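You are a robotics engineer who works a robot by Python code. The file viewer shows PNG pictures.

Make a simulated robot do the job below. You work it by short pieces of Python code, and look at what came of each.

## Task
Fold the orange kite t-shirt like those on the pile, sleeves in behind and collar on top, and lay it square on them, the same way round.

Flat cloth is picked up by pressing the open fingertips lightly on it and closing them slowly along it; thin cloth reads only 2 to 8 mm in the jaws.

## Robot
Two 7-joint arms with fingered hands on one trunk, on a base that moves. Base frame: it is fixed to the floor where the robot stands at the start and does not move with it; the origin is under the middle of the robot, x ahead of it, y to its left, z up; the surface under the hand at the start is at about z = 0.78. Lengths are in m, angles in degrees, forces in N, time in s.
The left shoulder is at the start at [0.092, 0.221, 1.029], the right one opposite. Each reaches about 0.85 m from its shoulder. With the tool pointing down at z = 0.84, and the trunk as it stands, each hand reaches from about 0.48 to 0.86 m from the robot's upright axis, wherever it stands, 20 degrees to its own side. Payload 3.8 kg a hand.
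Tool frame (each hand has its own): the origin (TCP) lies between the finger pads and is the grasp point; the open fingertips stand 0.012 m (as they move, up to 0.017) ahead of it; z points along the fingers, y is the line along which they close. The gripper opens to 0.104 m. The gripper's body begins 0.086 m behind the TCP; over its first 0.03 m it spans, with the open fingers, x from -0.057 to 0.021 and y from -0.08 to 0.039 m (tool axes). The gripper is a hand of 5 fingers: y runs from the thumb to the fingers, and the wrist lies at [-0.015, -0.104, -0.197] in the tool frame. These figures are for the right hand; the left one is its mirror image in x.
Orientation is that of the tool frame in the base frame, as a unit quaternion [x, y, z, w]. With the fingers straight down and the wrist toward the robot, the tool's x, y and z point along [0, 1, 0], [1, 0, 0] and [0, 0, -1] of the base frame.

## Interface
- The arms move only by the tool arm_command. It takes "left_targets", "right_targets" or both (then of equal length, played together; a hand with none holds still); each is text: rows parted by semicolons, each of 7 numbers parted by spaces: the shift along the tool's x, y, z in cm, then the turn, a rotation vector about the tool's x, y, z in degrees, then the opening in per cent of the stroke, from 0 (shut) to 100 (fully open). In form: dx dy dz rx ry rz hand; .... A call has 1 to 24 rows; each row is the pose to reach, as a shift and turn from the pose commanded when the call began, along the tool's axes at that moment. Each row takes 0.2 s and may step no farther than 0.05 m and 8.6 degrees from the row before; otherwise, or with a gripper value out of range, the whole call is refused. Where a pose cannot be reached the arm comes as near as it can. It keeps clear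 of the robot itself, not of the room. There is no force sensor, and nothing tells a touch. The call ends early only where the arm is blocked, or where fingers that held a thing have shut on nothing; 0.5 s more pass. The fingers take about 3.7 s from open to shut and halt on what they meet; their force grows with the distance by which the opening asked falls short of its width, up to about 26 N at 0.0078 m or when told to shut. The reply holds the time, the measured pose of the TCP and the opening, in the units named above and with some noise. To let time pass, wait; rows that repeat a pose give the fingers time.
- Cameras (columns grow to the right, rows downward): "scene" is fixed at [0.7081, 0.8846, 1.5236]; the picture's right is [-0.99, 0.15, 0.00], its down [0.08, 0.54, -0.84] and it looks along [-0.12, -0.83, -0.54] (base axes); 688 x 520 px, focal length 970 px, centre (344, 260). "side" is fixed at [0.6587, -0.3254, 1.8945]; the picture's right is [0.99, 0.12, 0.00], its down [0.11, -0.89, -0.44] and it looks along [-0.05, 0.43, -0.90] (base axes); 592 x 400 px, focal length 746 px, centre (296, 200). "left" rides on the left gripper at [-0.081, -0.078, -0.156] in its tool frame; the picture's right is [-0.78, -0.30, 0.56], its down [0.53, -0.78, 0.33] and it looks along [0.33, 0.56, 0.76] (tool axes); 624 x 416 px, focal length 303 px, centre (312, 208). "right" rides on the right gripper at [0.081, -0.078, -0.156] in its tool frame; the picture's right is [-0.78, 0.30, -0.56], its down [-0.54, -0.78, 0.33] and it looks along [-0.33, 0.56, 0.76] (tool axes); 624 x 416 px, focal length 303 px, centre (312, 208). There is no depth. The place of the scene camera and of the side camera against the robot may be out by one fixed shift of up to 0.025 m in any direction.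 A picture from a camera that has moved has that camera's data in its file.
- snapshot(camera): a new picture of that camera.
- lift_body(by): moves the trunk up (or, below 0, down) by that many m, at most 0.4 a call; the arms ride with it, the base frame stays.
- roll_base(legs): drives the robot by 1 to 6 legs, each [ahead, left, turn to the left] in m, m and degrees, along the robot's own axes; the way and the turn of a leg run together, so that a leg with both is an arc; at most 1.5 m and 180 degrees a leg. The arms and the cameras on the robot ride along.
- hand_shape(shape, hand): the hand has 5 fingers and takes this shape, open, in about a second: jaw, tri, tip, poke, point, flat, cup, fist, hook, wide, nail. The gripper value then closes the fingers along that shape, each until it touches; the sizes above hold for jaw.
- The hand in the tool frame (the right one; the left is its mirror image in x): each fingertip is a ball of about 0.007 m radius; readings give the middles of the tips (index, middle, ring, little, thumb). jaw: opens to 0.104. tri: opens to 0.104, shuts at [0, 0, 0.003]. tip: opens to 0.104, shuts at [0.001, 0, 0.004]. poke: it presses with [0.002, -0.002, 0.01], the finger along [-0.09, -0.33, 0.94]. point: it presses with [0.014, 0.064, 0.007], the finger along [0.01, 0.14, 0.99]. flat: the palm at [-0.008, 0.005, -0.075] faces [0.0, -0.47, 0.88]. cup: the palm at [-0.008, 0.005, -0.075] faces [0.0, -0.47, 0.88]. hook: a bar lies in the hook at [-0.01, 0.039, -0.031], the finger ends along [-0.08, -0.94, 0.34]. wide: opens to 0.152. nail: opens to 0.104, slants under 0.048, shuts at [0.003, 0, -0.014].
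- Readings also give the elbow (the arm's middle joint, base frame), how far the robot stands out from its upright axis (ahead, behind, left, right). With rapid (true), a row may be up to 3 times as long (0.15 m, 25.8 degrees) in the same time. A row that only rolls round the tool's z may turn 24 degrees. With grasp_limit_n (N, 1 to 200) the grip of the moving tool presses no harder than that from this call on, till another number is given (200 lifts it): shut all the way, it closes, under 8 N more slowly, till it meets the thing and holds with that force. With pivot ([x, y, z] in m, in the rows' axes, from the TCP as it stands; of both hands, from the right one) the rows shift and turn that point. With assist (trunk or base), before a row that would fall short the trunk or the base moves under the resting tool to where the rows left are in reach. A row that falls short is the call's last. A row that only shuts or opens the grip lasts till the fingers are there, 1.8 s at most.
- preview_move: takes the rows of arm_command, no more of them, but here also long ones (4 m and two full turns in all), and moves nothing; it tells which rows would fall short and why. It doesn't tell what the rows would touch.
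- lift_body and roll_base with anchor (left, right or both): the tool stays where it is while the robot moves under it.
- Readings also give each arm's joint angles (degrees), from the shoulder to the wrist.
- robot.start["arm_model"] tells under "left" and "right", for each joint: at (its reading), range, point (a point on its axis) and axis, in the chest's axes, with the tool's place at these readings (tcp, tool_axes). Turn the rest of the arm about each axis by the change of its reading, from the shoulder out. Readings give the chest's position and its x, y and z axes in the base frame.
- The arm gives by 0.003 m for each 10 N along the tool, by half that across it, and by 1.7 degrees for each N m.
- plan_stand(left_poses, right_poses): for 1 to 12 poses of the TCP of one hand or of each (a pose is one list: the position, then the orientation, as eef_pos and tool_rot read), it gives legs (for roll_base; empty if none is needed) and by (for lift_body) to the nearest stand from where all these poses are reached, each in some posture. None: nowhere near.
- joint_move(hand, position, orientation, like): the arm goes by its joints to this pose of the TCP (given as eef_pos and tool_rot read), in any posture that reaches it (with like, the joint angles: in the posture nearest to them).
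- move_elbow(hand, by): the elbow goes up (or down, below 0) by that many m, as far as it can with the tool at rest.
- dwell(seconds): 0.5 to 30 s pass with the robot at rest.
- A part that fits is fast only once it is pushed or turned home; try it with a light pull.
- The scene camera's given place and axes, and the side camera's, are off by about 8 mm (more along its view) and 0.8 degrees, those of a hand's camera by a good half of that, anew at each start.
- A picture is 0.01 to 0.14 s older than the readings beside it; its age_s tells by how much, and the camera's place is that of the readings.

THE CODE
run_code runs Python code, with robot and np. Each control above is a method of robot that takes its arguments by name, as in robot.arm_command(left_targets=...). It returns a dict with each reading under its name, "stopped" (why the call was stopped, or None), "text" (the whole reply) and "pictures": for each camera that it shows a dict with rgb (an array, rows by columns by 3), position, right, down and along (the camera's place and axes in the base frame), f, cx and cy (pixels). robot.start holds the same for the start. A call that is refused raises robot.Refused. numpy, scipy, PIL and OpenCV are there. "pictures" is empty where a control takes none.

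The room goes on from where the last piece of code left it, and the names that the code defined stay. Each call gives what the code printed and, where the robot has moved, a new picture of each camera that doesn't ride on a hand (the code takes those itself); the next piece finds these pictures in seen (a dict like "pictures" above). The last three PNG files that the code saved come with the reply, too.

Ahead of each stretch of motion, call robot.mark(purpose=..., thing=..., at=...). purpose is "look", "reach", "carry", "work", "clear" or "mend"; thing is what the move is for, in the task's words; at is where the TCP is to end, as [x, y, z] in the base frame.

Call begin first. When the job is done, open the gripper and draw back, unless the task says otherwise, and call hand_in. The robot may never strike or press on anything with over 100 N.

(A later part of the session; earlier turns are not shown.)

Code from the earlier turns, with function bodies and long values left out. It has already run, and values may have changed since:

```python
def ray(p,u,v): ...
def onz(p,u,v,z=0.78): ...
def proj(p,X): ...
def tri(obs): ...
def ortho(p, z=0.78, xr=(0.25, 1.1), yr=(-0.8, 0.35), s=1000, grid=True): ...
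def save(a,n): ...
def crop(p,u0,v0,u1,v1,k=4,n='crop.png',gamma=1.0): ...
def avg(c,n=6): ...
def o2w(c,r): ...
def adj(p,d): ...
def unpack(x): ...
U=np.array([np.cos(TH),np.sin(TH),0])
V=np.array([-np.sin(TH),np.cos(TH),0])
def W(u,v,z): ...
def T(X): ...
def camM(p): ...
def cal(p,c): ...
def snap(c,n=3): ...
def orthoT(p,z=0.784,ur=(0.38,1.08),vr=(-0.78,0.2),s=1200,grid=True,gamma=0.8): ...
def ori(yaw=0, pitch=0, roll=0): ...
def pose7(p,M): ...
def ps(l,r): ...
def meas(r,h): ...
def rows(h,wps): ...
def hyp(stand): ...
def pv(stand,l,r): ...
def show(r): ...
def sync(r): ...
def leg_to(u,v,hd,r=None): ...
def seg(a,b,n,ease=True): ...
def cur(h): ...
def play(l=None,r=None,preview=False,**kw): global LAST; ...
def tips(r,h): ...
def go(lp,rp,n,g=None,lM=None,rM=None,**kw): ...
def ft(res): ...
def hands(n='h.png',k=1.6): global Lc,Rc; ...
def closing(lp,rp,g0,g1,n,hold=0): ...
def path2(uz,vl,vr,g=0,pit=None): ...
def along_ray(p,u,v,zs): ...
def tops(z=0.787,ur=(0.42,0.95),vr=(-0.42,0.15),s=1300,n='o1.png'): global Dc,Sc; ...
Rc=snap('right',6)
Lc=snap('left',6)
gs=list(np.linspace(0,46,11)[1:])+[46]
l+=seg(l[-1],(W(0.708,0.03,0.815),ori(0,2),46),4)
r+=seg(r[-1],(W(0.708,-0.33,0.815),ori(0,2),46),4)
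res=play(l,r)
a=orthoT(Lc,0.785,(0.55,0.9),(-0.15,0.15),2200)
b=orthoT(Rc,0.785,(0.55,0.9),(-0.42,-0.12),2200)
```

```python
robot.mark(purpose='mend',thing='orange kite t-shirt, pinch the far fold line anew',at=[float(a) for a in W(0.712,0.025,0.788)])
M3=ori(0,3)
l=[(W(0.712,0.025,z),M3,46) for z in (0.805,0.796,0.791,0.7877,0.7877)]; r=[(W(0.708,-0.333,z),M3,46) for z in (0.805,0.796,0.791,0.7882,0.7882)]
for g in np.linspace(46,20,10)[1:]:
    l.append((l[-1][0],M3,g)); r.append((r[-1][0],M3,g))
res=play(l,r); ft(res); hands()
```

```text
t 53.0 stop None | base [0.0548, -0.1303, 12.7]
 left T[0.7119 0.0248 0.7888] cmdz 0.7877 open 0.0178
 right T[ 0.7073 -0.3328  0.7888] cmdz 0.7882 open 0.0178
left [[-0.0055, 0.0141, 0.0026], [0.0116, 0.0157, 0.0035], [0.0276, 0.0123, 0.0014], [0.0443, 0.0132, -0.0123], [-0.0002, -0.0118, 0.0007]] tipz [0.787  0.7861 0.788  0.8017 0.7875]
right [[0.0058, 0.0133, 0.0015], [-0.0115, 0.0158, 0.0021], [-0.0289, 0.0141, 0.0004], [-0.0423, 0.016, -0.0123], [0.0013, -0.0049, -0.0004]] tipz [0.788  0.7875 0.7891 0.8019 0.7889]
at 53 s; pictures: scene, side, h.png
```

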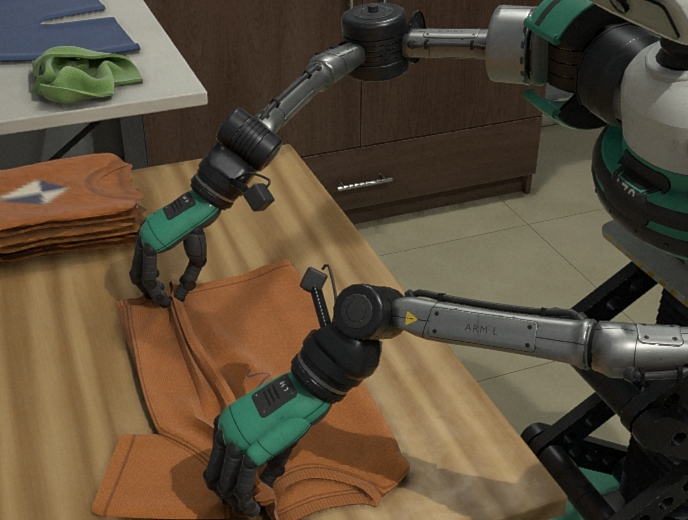

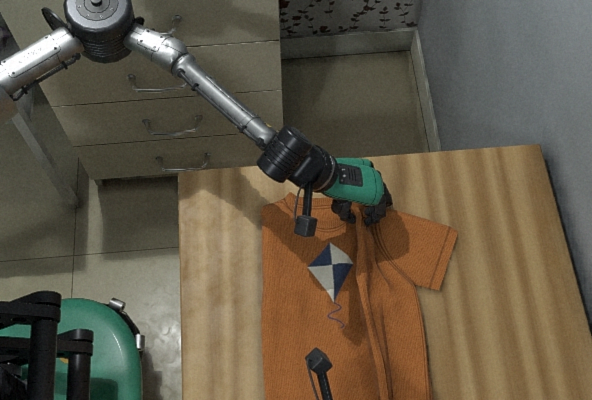

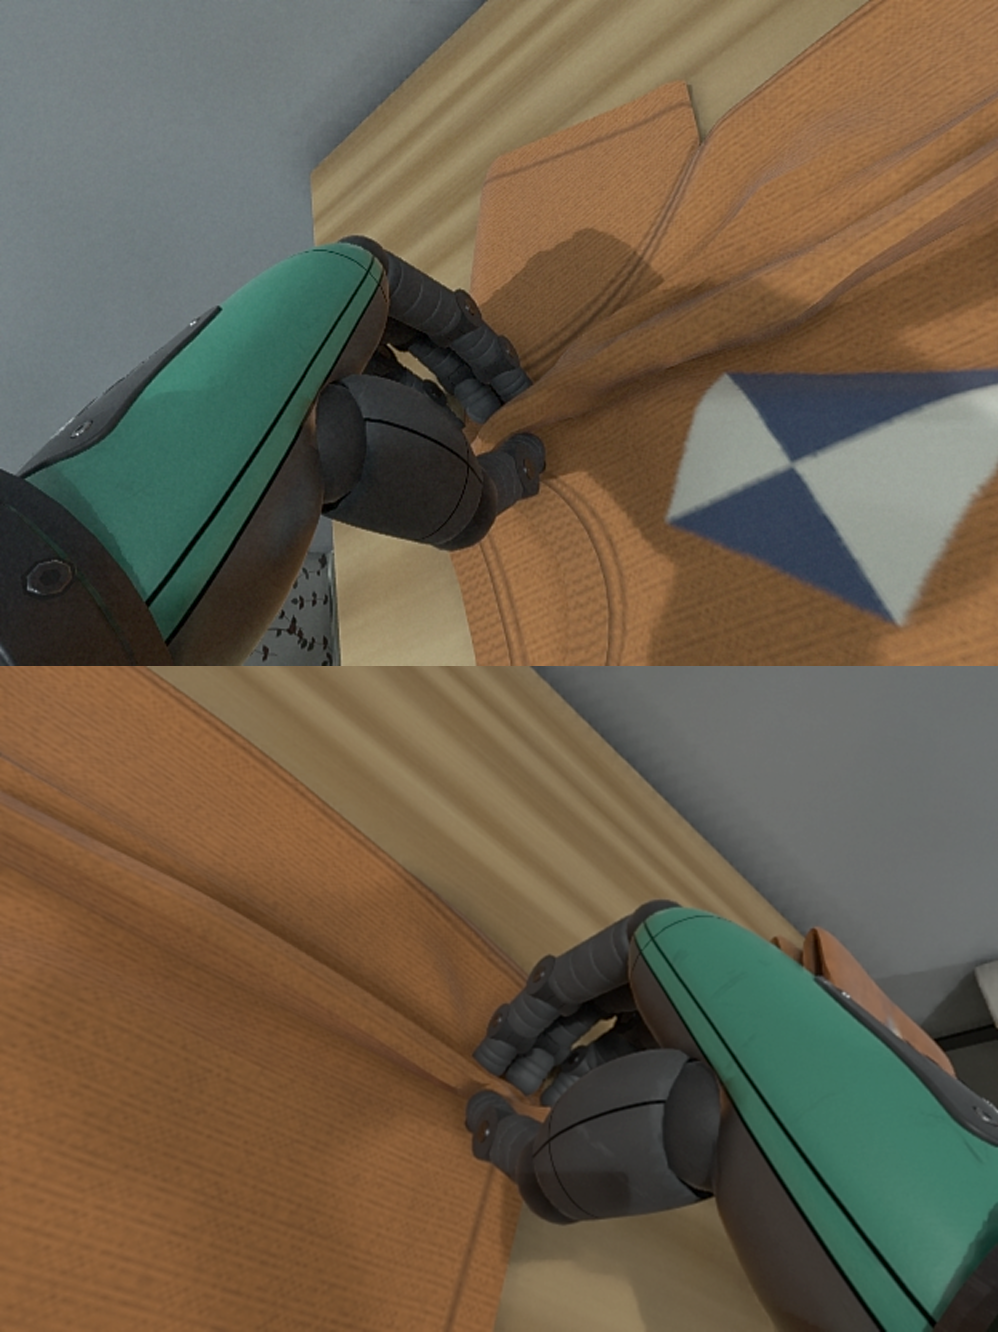

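```python
gs=[17,14,11,8,5,2,0,0,0]; ps_=[5,6,7,7,7,7,7,7,7]
l=[(W(0.712,0.025,0.7875),ori(0,p),g) for g,p in zip(gs,ps_)]; r=[(W(0.708,-0.333,0.7873),ori(0,p),g) for g,p in zip(gs,ps_)]
res=play(l,r); ft(res); hands()
Sc=snap('scene',4); crop(Sc,110,240,230,340,8,'c1.png',0.6)
```

```text
t 56.0 stop None | base [0.0548, -0.1303, 12.7]
 left T[0.7118 0.0249 0.7889] cmdz 0.7875 open 0.0056
 right T[ 0.7077 -0.3321  0.7886] cmdz 0.7873 open 0.0053
left [[-0.0046, 0.0118, 0.0034], [0.0109, 0.0117, 0.0032], [0.0282, 0.0061, 0.0017], [0.0421, 0.0067, -0.012], [-0.0001, -0.0042, 0.0011]] tipz [0.787  0.7872 0.788  0.8016 0.7873]
right [[0.0065, 0.0115, 0.0044], [-0.0123, 0.0109, 0.0034], [-0.0285, 0.005, 0.0013], [-0.0431, 0.0079, -0.0115], [-0.0001, -0.0011, -0.0005]] tipz [0.7856 0.7865 0.7878 0.8007 0.789 ]
at 56 s; pictures: scene, side, h.png, c1.png
```

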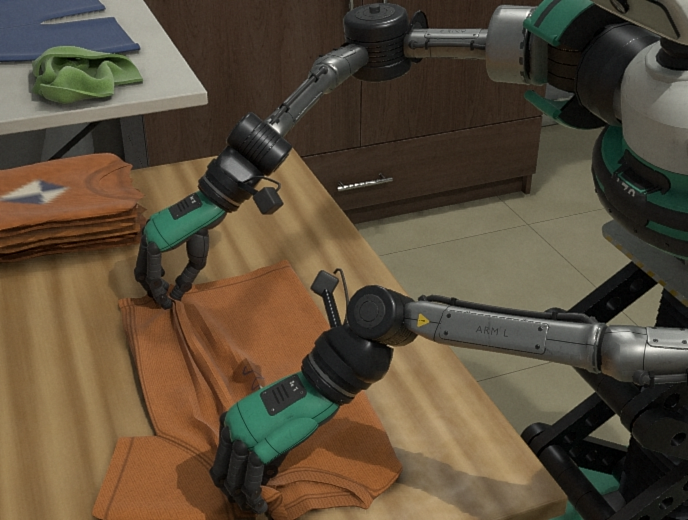

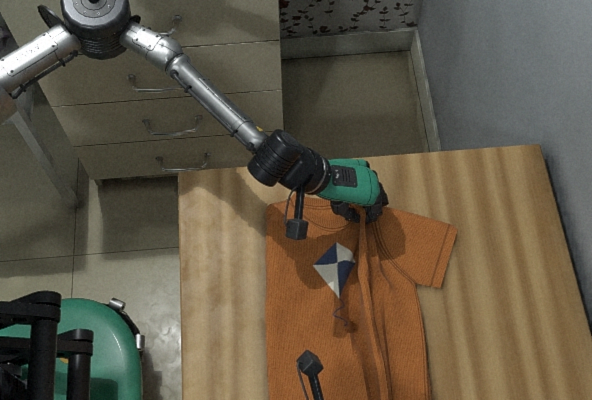

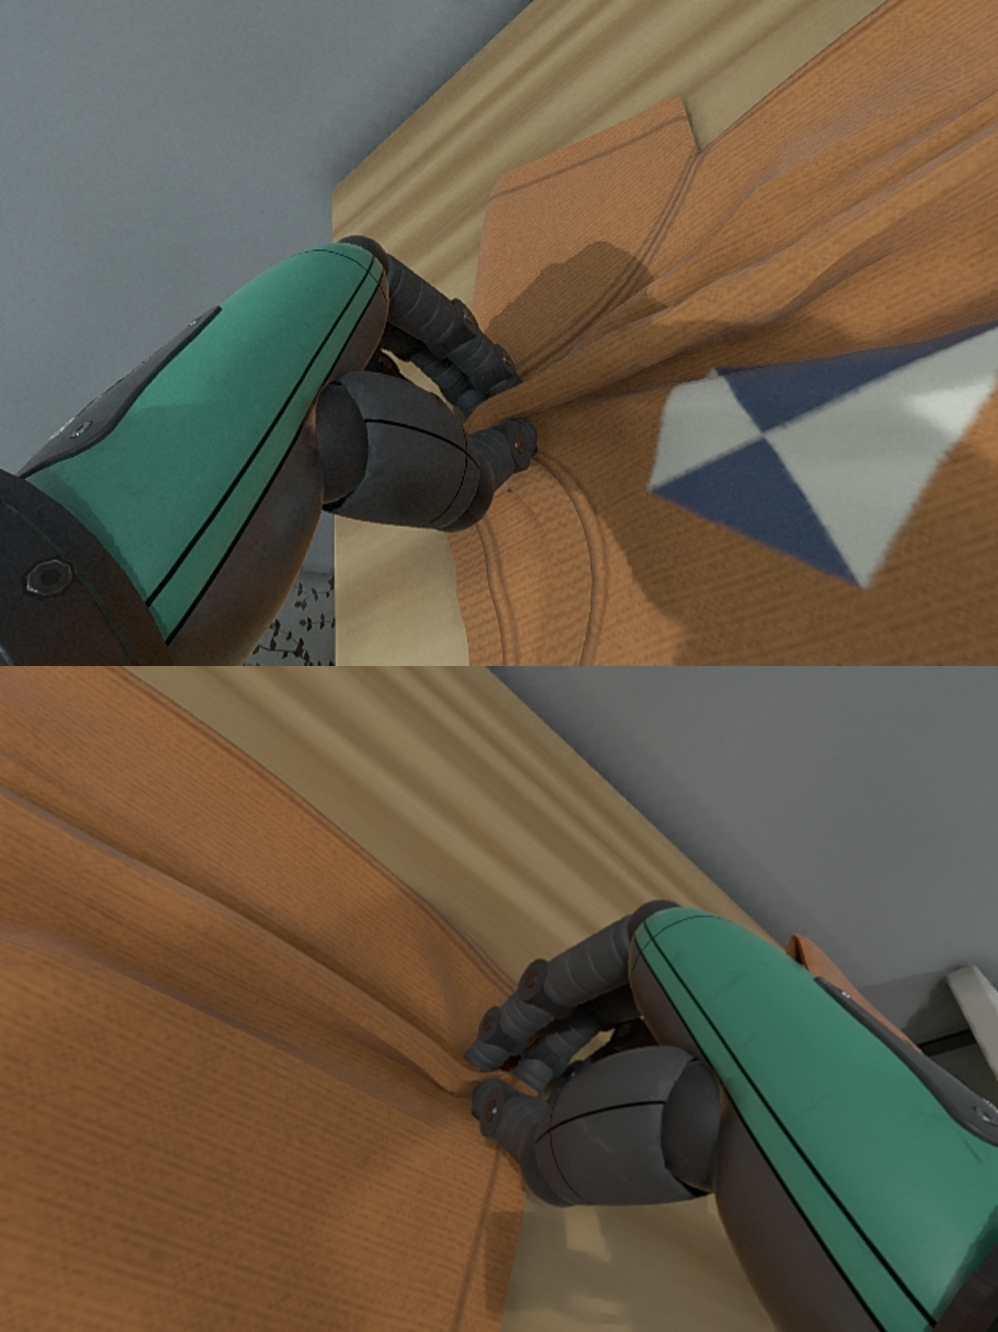

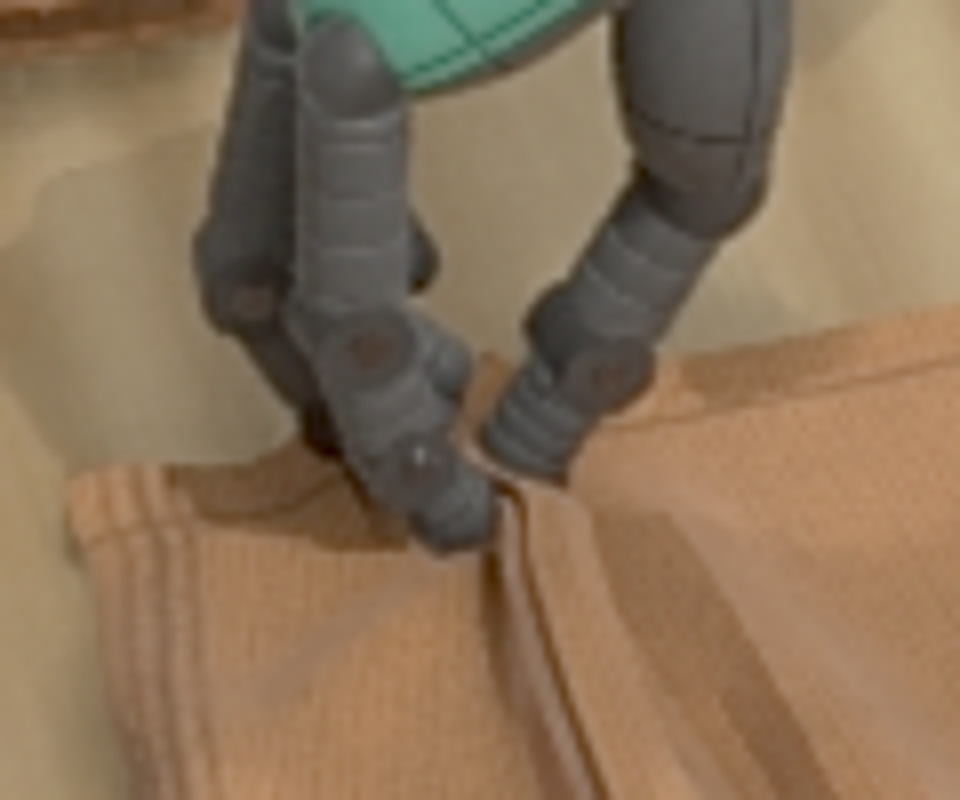

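```python
tops(n='o2.png')
robot.mark(purpose='work',thing='orange kite t-shirt, fold the far side behind',at=[float(a) for a in W(0.585,0.028,0.925)])
uz=[(0.710,0.794),(0.706,0.803),(0.699,0.815),(0.689,0.829),(0.677,0.844),(0.663,0.860),(0.648,0.876),(0.633,0.890),(0.618,0.903),(0.604,0.914),(0.593,0.921),(0.586,0.925)]
pit=[6,5,3,0,-3,-6,-9,-12,-15,-17,-19,-20]
l,r=path2(uz,0.028,-0.336,0,pit)
r=[(p-0.006*U,M,g) for p,M,g in r]
t=play(l,r,preview=True)
if 'every row' in t:
    res=play(l,r); ft(res); hands()
```

```text
every row is in reach
t 59.0 stop None | base [0.0548, -0.1303, 12.7]
 left T[0.5853 0.0281 0.9257] cmdz 0.9250 open 0.0053
 right T[ 0.5795 -0.3362  0.9252] cmdz 0.9250 open 0.0049
left [[-0.0028, 0.0111, 0.0043], [0.0108, 0.01, 0.0035], [0.0282, 0.0061, 0.0017], [0.0421, 0.0067, -0.012], [-0.0001, -0.0042, 0.0011]] tipz [0.9179 0.919  0.922  0.9347 0.9261]
right [[0.0093, 0.01, 0.0033], [-0.0123, 0.0109, 0.0034], [-0.0277, 0.0046, -0.0003], [-0.0427, 0.0068, -0.0116], [0.0011, -0.0007, 0.0004]] tipz [0.9187 0.9183 0.9239 0.9338 0.9251]
at 59 s; pictures: scene, side, o2.png, h.png
```

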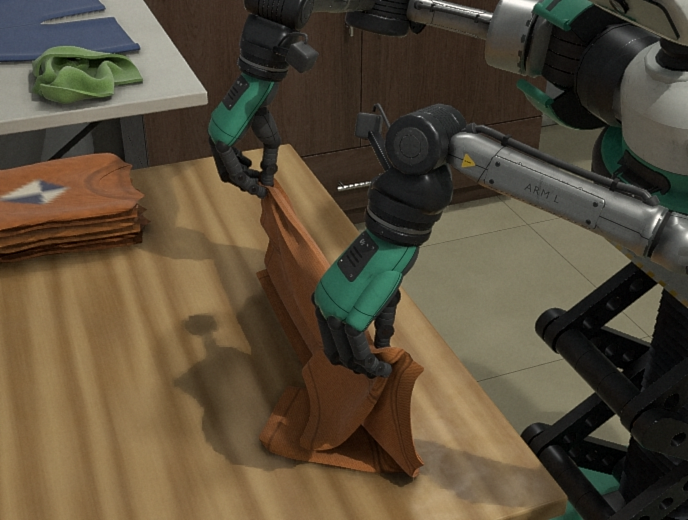

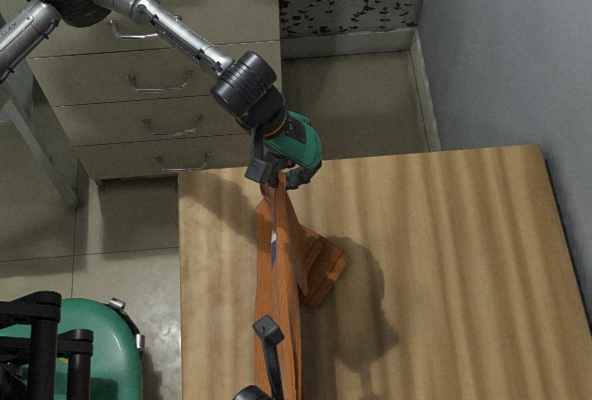

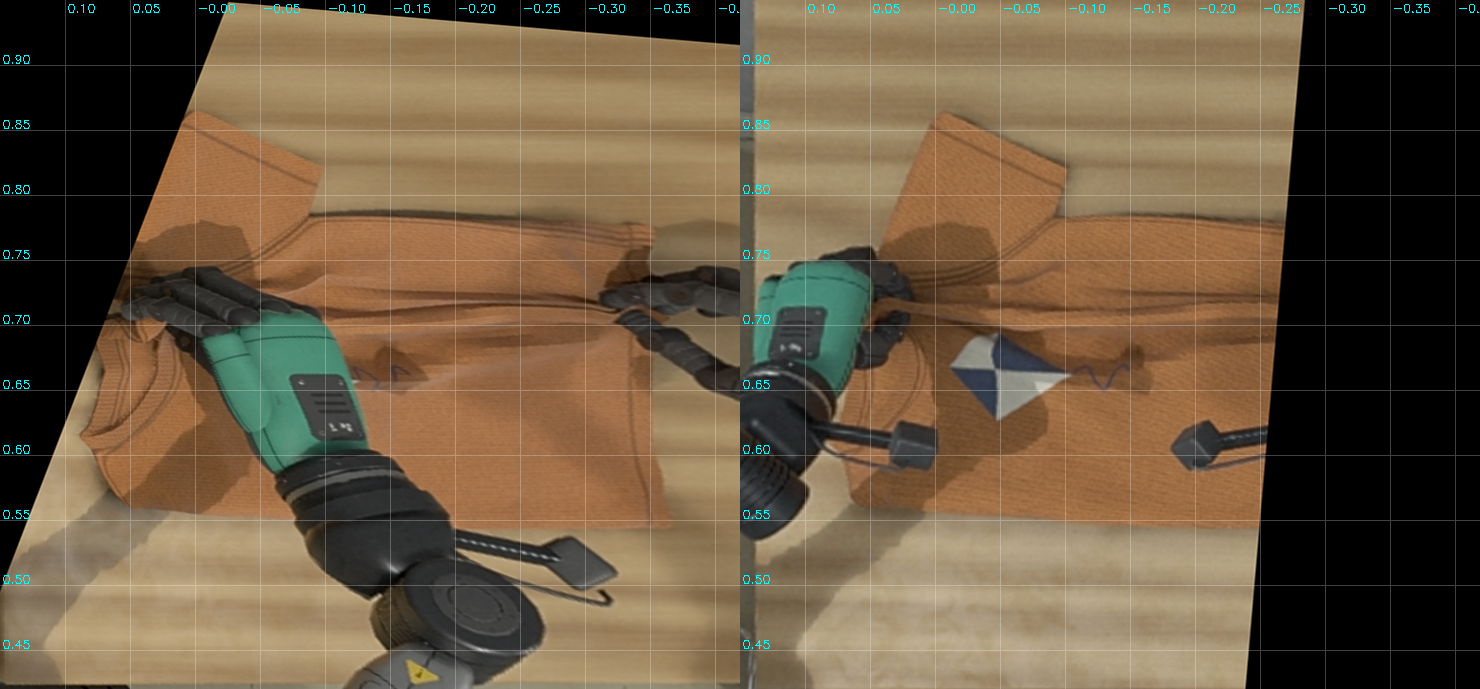

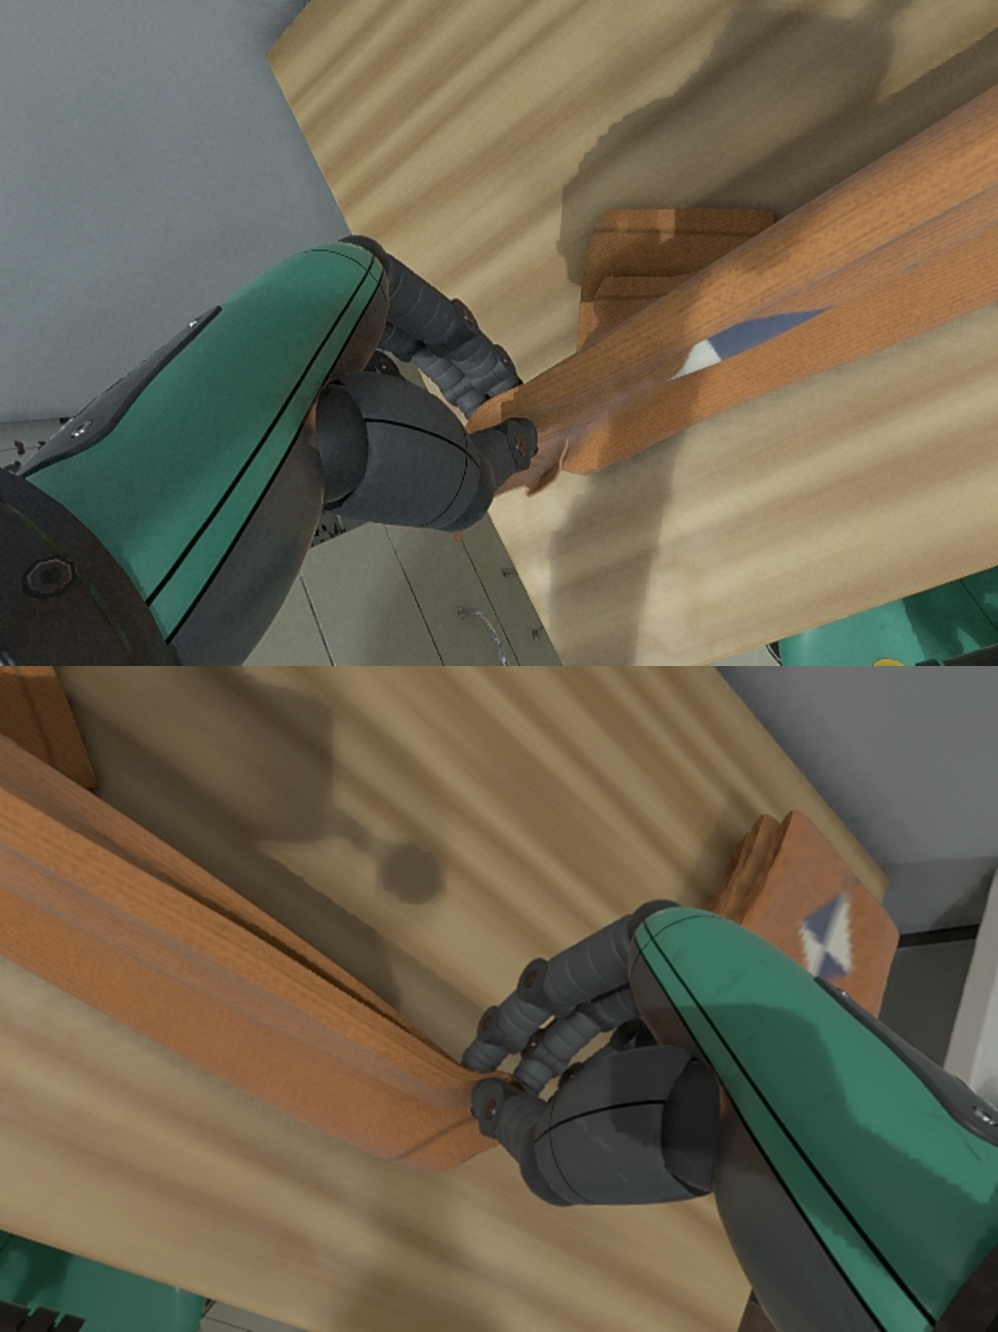

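```python
Sc,Dc=snap('scene',5),snap('side',5)
crop(Sc,220,160,440,490,4,'c1.png',0.55); crop(Dc,230,150,370,400,5,'c2.png',0.55); crop(Lc,320,100,520,310,5,'c3.png',0.55)
```

```text
at 60 s; pictures: c1.png, c2.png, c3.png
```

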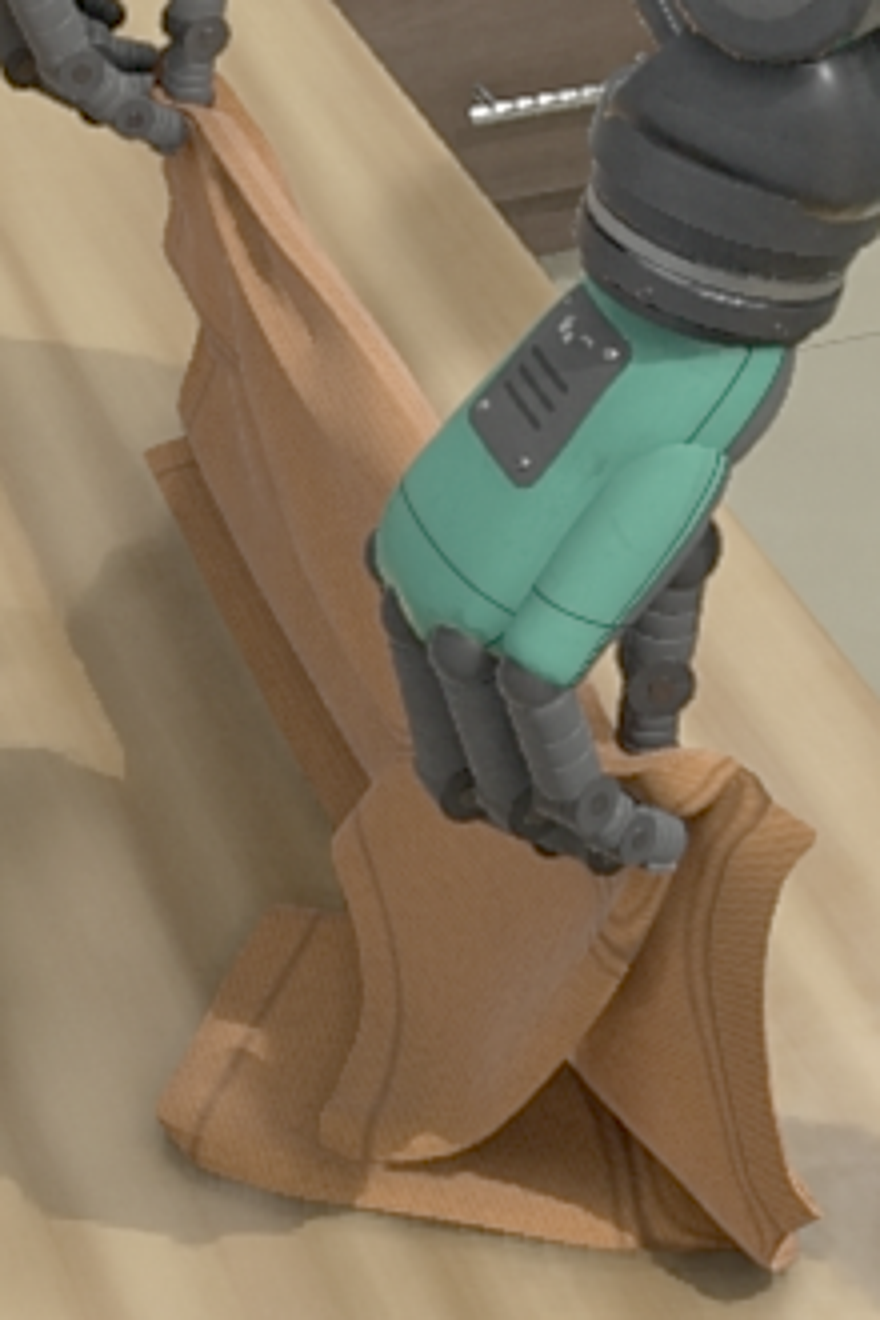

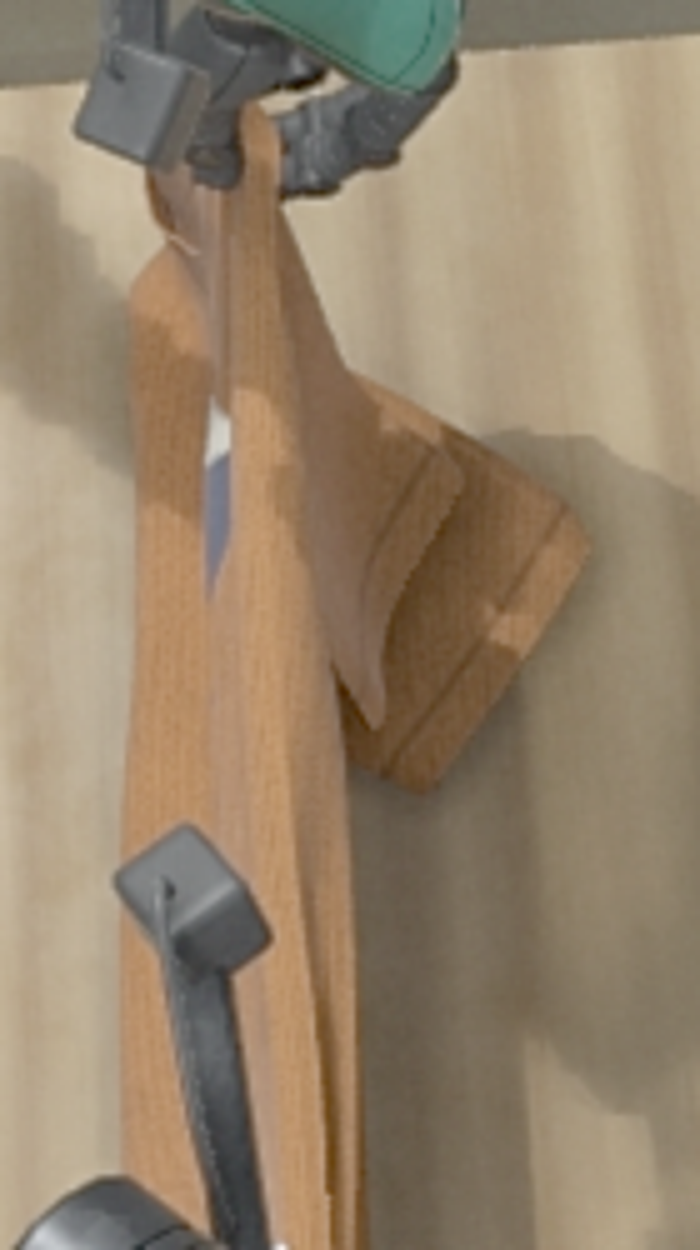

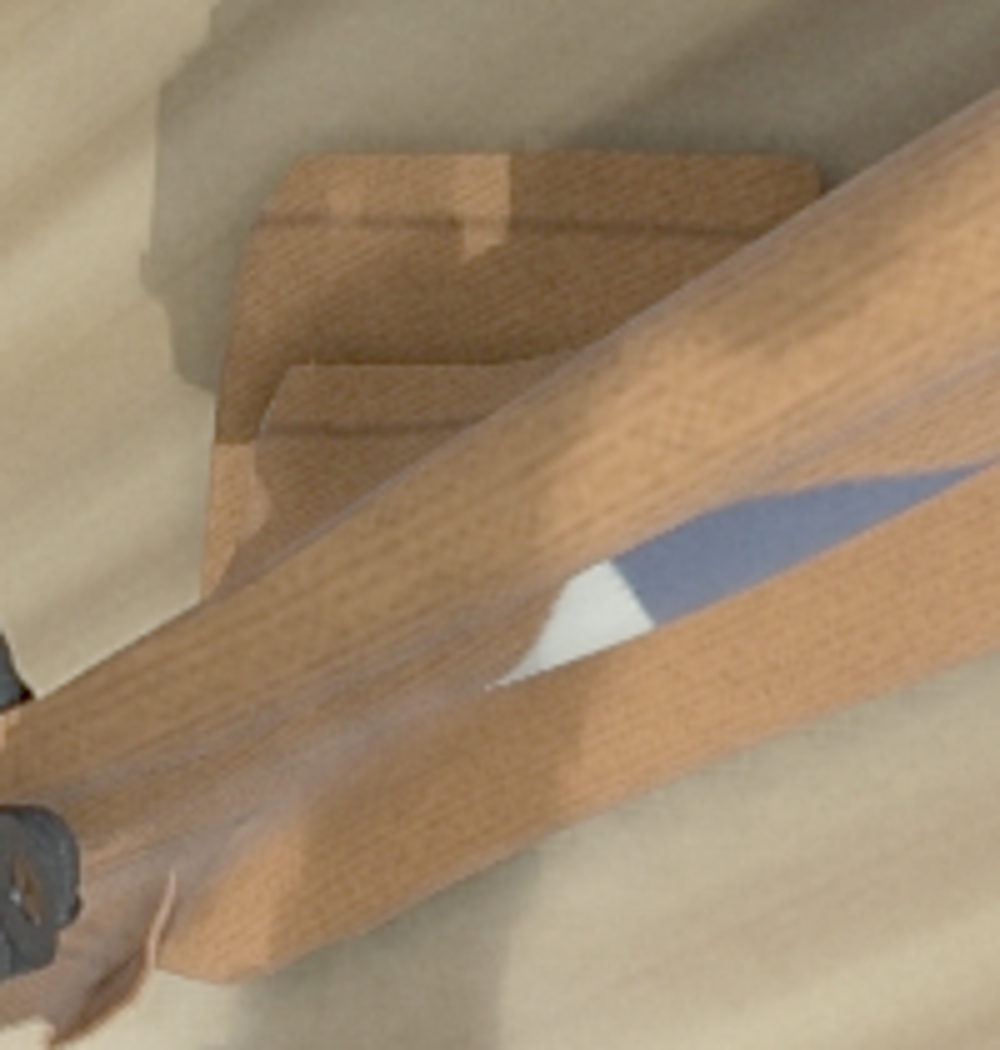

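```python
for n,o in [('s1 tip',[(Dc,348,259),(Sc,259,438),(Lc,380,131)]),('s1 low',[(Dc,315,308),(Sc,289,386),(Lc,483,132)]),('s2 tip',[(Dc,322,245),(Sc,301,446),(Lc,377,173)]),('s2 low',[(Dc,305,296),(Sc,303.5,372)])]:
    X,e=tri(o); print(n,np.round(T(X),3),e)
print('flap1 hem corner',T(onz(Sc,256.5,274,0.785)),'flap1 edge',T(onz(Sc,303,366,0.785)))
for uv in [(256,210),(257,270),(254,380)]: print('hinge',np.round(T(onz(Dc,*uv,0.79)),3))
for uv in [(590/1.6,474/1.6),(997/1.6,302/1.6)]: print('hingeL',np.round(T(onz(Lc,*uv,0.79)),3))
for uv in [(1,283/1.6),(340/1.6,484/1.6),(430/1.6,505/1.6)]: print('hingeR',np.round(T(onz(Rc,*uv,0.79)),3))
for uv in [(261,219),(270,241),(265,261)]:
    d=ray(Sc,*uv); tt=(-0.355-Sc['position']@V)/(d@V); print(uv,np.round(T(Sc['position']+tt*d),3))
```

```text
s1 tip [ 0.684 -0.043  0.788] [array([0.1, 0.4]), array([-0.4, -0.4]), array([-0.6,  0.8])]
s1 low [ 0.625 -0.118  0.783] [array([0.2, 0.6]), array([ 0.1, -0.6]), array([-1.3,  0.9])]
s2 tip [ 0.647 -0.016  0.788] [array([0.8, 0.6]), array([-0.7, -0.7]), array([-0.5,  2.3])]
s2 low [ 0.611 -0.105  0.809] [array([0.5, 0.1]), array([ 0.6, -0.1])]
flap1 hem corner [ 0.59240651 -0.34878898  0.785     ] flap1 edge [ 0.59911023 -0.14288637  0.785     ]
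hinge [0.545 0.054 0.79 ]
hinge [ 0.54  -0.049  0.79 ]
hinge [ 0.525 -0.22   0.79 ]
hingeL [0.544 0.056 0.79 ]
hingeL [ 0.527 -0.168  0.79 ]
hingeR [ 0.532 -0.139  0.79 ]
hingeR [ 0.517 -0.327  0.79 ]
hingeR [ 0.529 -0.385  0.79 ]
(261, 219) [ 0.581 -0.355  0.864]
(270, 241) [ 0.57  -0.355  0.828]
(265, 261) [ 0.578 -0.355  0.799]
at 60 s; pictures: none, as the robot has not moved
```

```python
robot.mark(purpose='work',thing='orange kite t-shirt, fold the far side behind',at=[float(a) for a in W(0.558,0.028,0.945)])
l=seg(cur('left'),(W(0.558,0.028,0.945),ori(0,-33),0),5); r=seg(cur('right'),(W(0.558,-0.336,0.932),ori(0,-30),0),5)
t=play(l,r,preview=True)
if 'every row' in t:
    res=play(l,r)
    Sc,Dc=snap('scene',4),snap('side',4); Lc=snap('left',3)
    crop(Sc,240,160,460,490,4,'c1.png',0.55); crop(Dc,210,150,370,400,4,'c2.png',0.55); crop(Lc,300,40,624,310,4,'c3.png',0.55)
```

```text
every row is in reach
t 61.1 stop None | base [0.0548, -0.1303, 12.7]
 left T[0.5578 0.0278 0.9455] cmdz 0.9450 open 0.0049
 right T[ 0.5574 -0.3361  0.9321] cmdz 0.9320 open 0.0046
at 62 s; pictures: scene, side, c1.png, c2.png, c3.png
```

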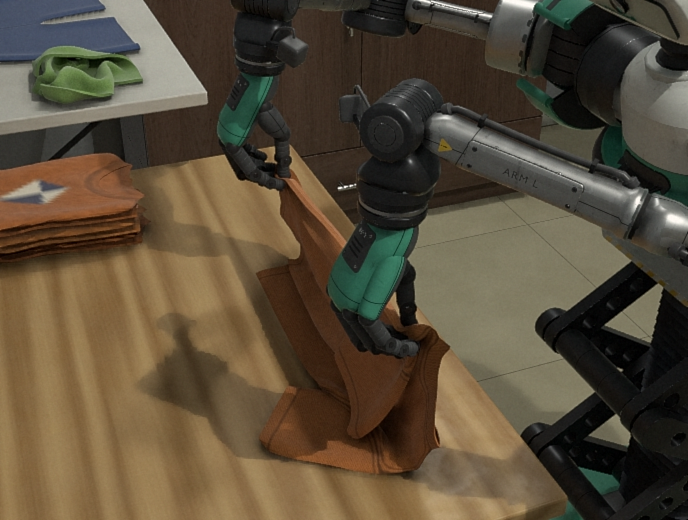

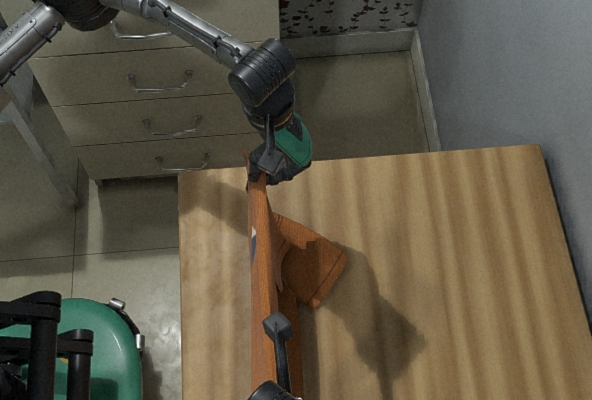

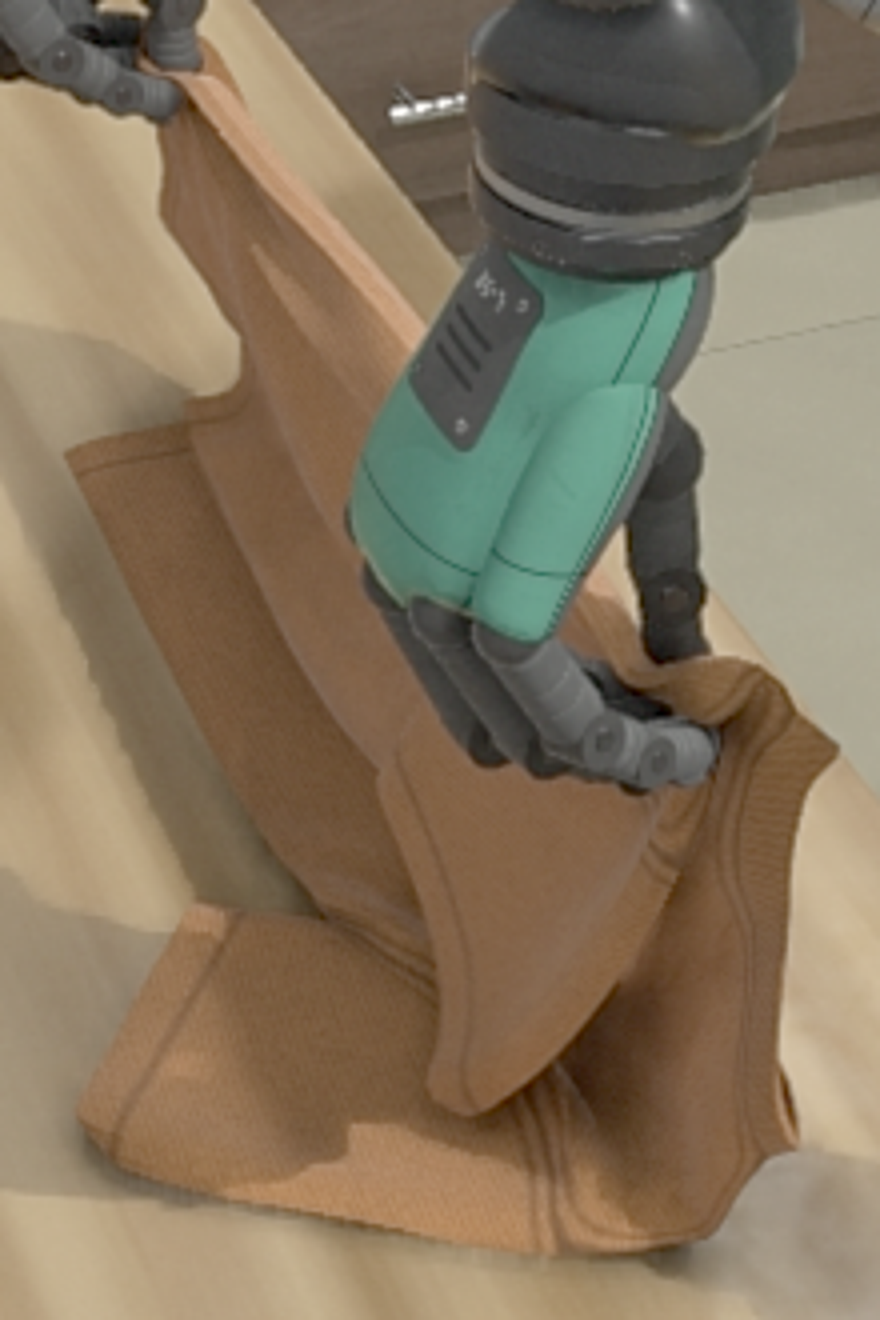

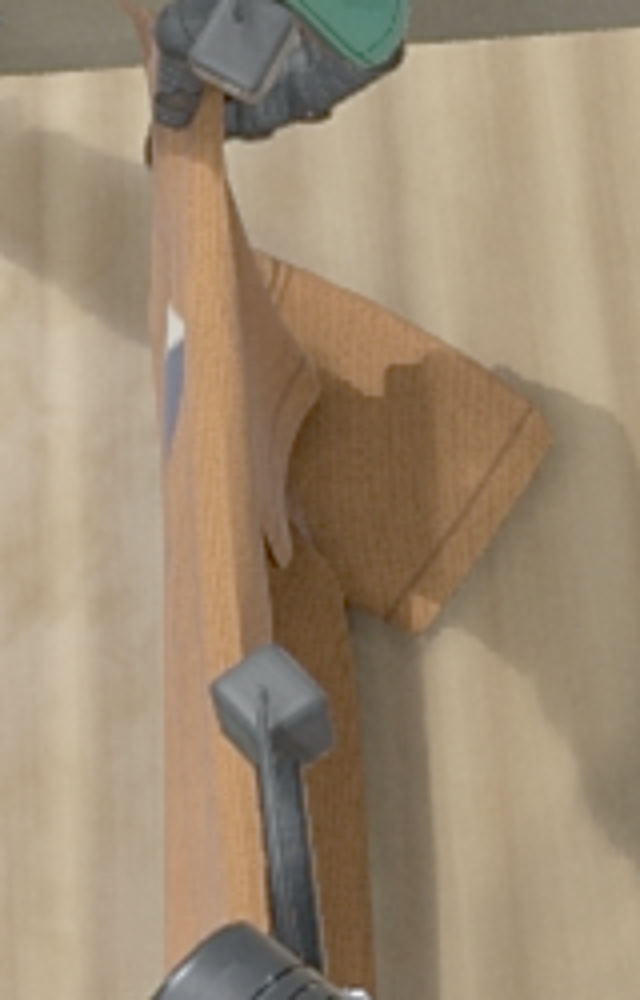

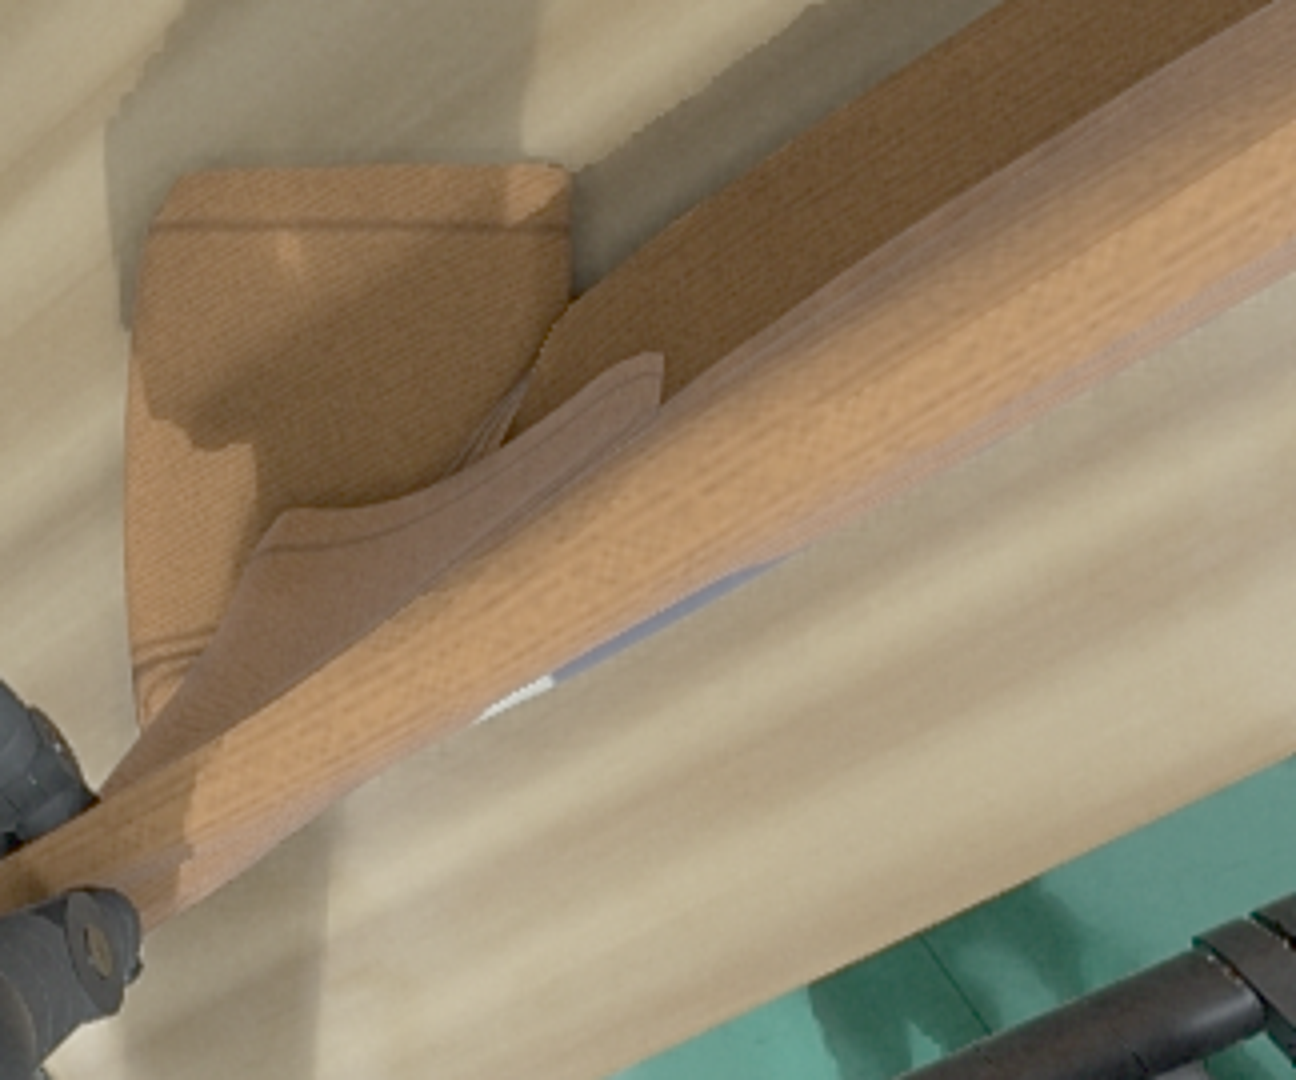

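```python
robot.mark(purpose='work',thing='orange kite t-shirt, fold the far side behind',at=[float(a) for a in W(0.70,0.028,0.806)])
KL=[(0.560,0.938),(0.568,0.931),(0.581,0.926),(0.596,0.919),(0.610,0.910),(0.622,0.898),(0.631,0.885),(0.638,0.872),(0.643,0.860),(0.648,0.850),(0.654,0.842),(0.661,0.835)]
dz=[-0.012,-0.011,-0.010,-0.009,-0.008,-0.006,-0.004,-0.003,-0.002,-0.001,0,0]
pit=[-34,-35,-36,-37,-38,-39,-40,-41,-42,-42,-42,-42]
l=[(W(u,0.028,z),ori(0,p),0) for (u,z),p in zip(KL,pit)]
r=[(W(u-0.004,-0.336,z+d),ori(0,p),0) for (u,z),p,d in zip(KL,pit,dz)]
t=play(l,r,preview=True)
if 'every row' in t:
    res=play(l,r)
    Sc,Dc=snap('scene',4),snap('side',4); hands()
    crop(Sc,150,190,450,520,4,'c1.png',0.55); save(orthoT(Dc,0.79,(0.45,0.8),(-0.3,0.15),2200),'o1.png')
```

```text
every row is in reach
t 64.5 stop None | base [0.0548, -0.1303, 12.7]
 left T[0.6601 0.028  0.8351] cmdz 0.8350 open 0.0024
 right T[ 0.6558 -0.336   0.8358] cmdz 0.8350 open 0.0046
at 65 s; pictures: scene, side, h.png, c1.png, o1.png
```

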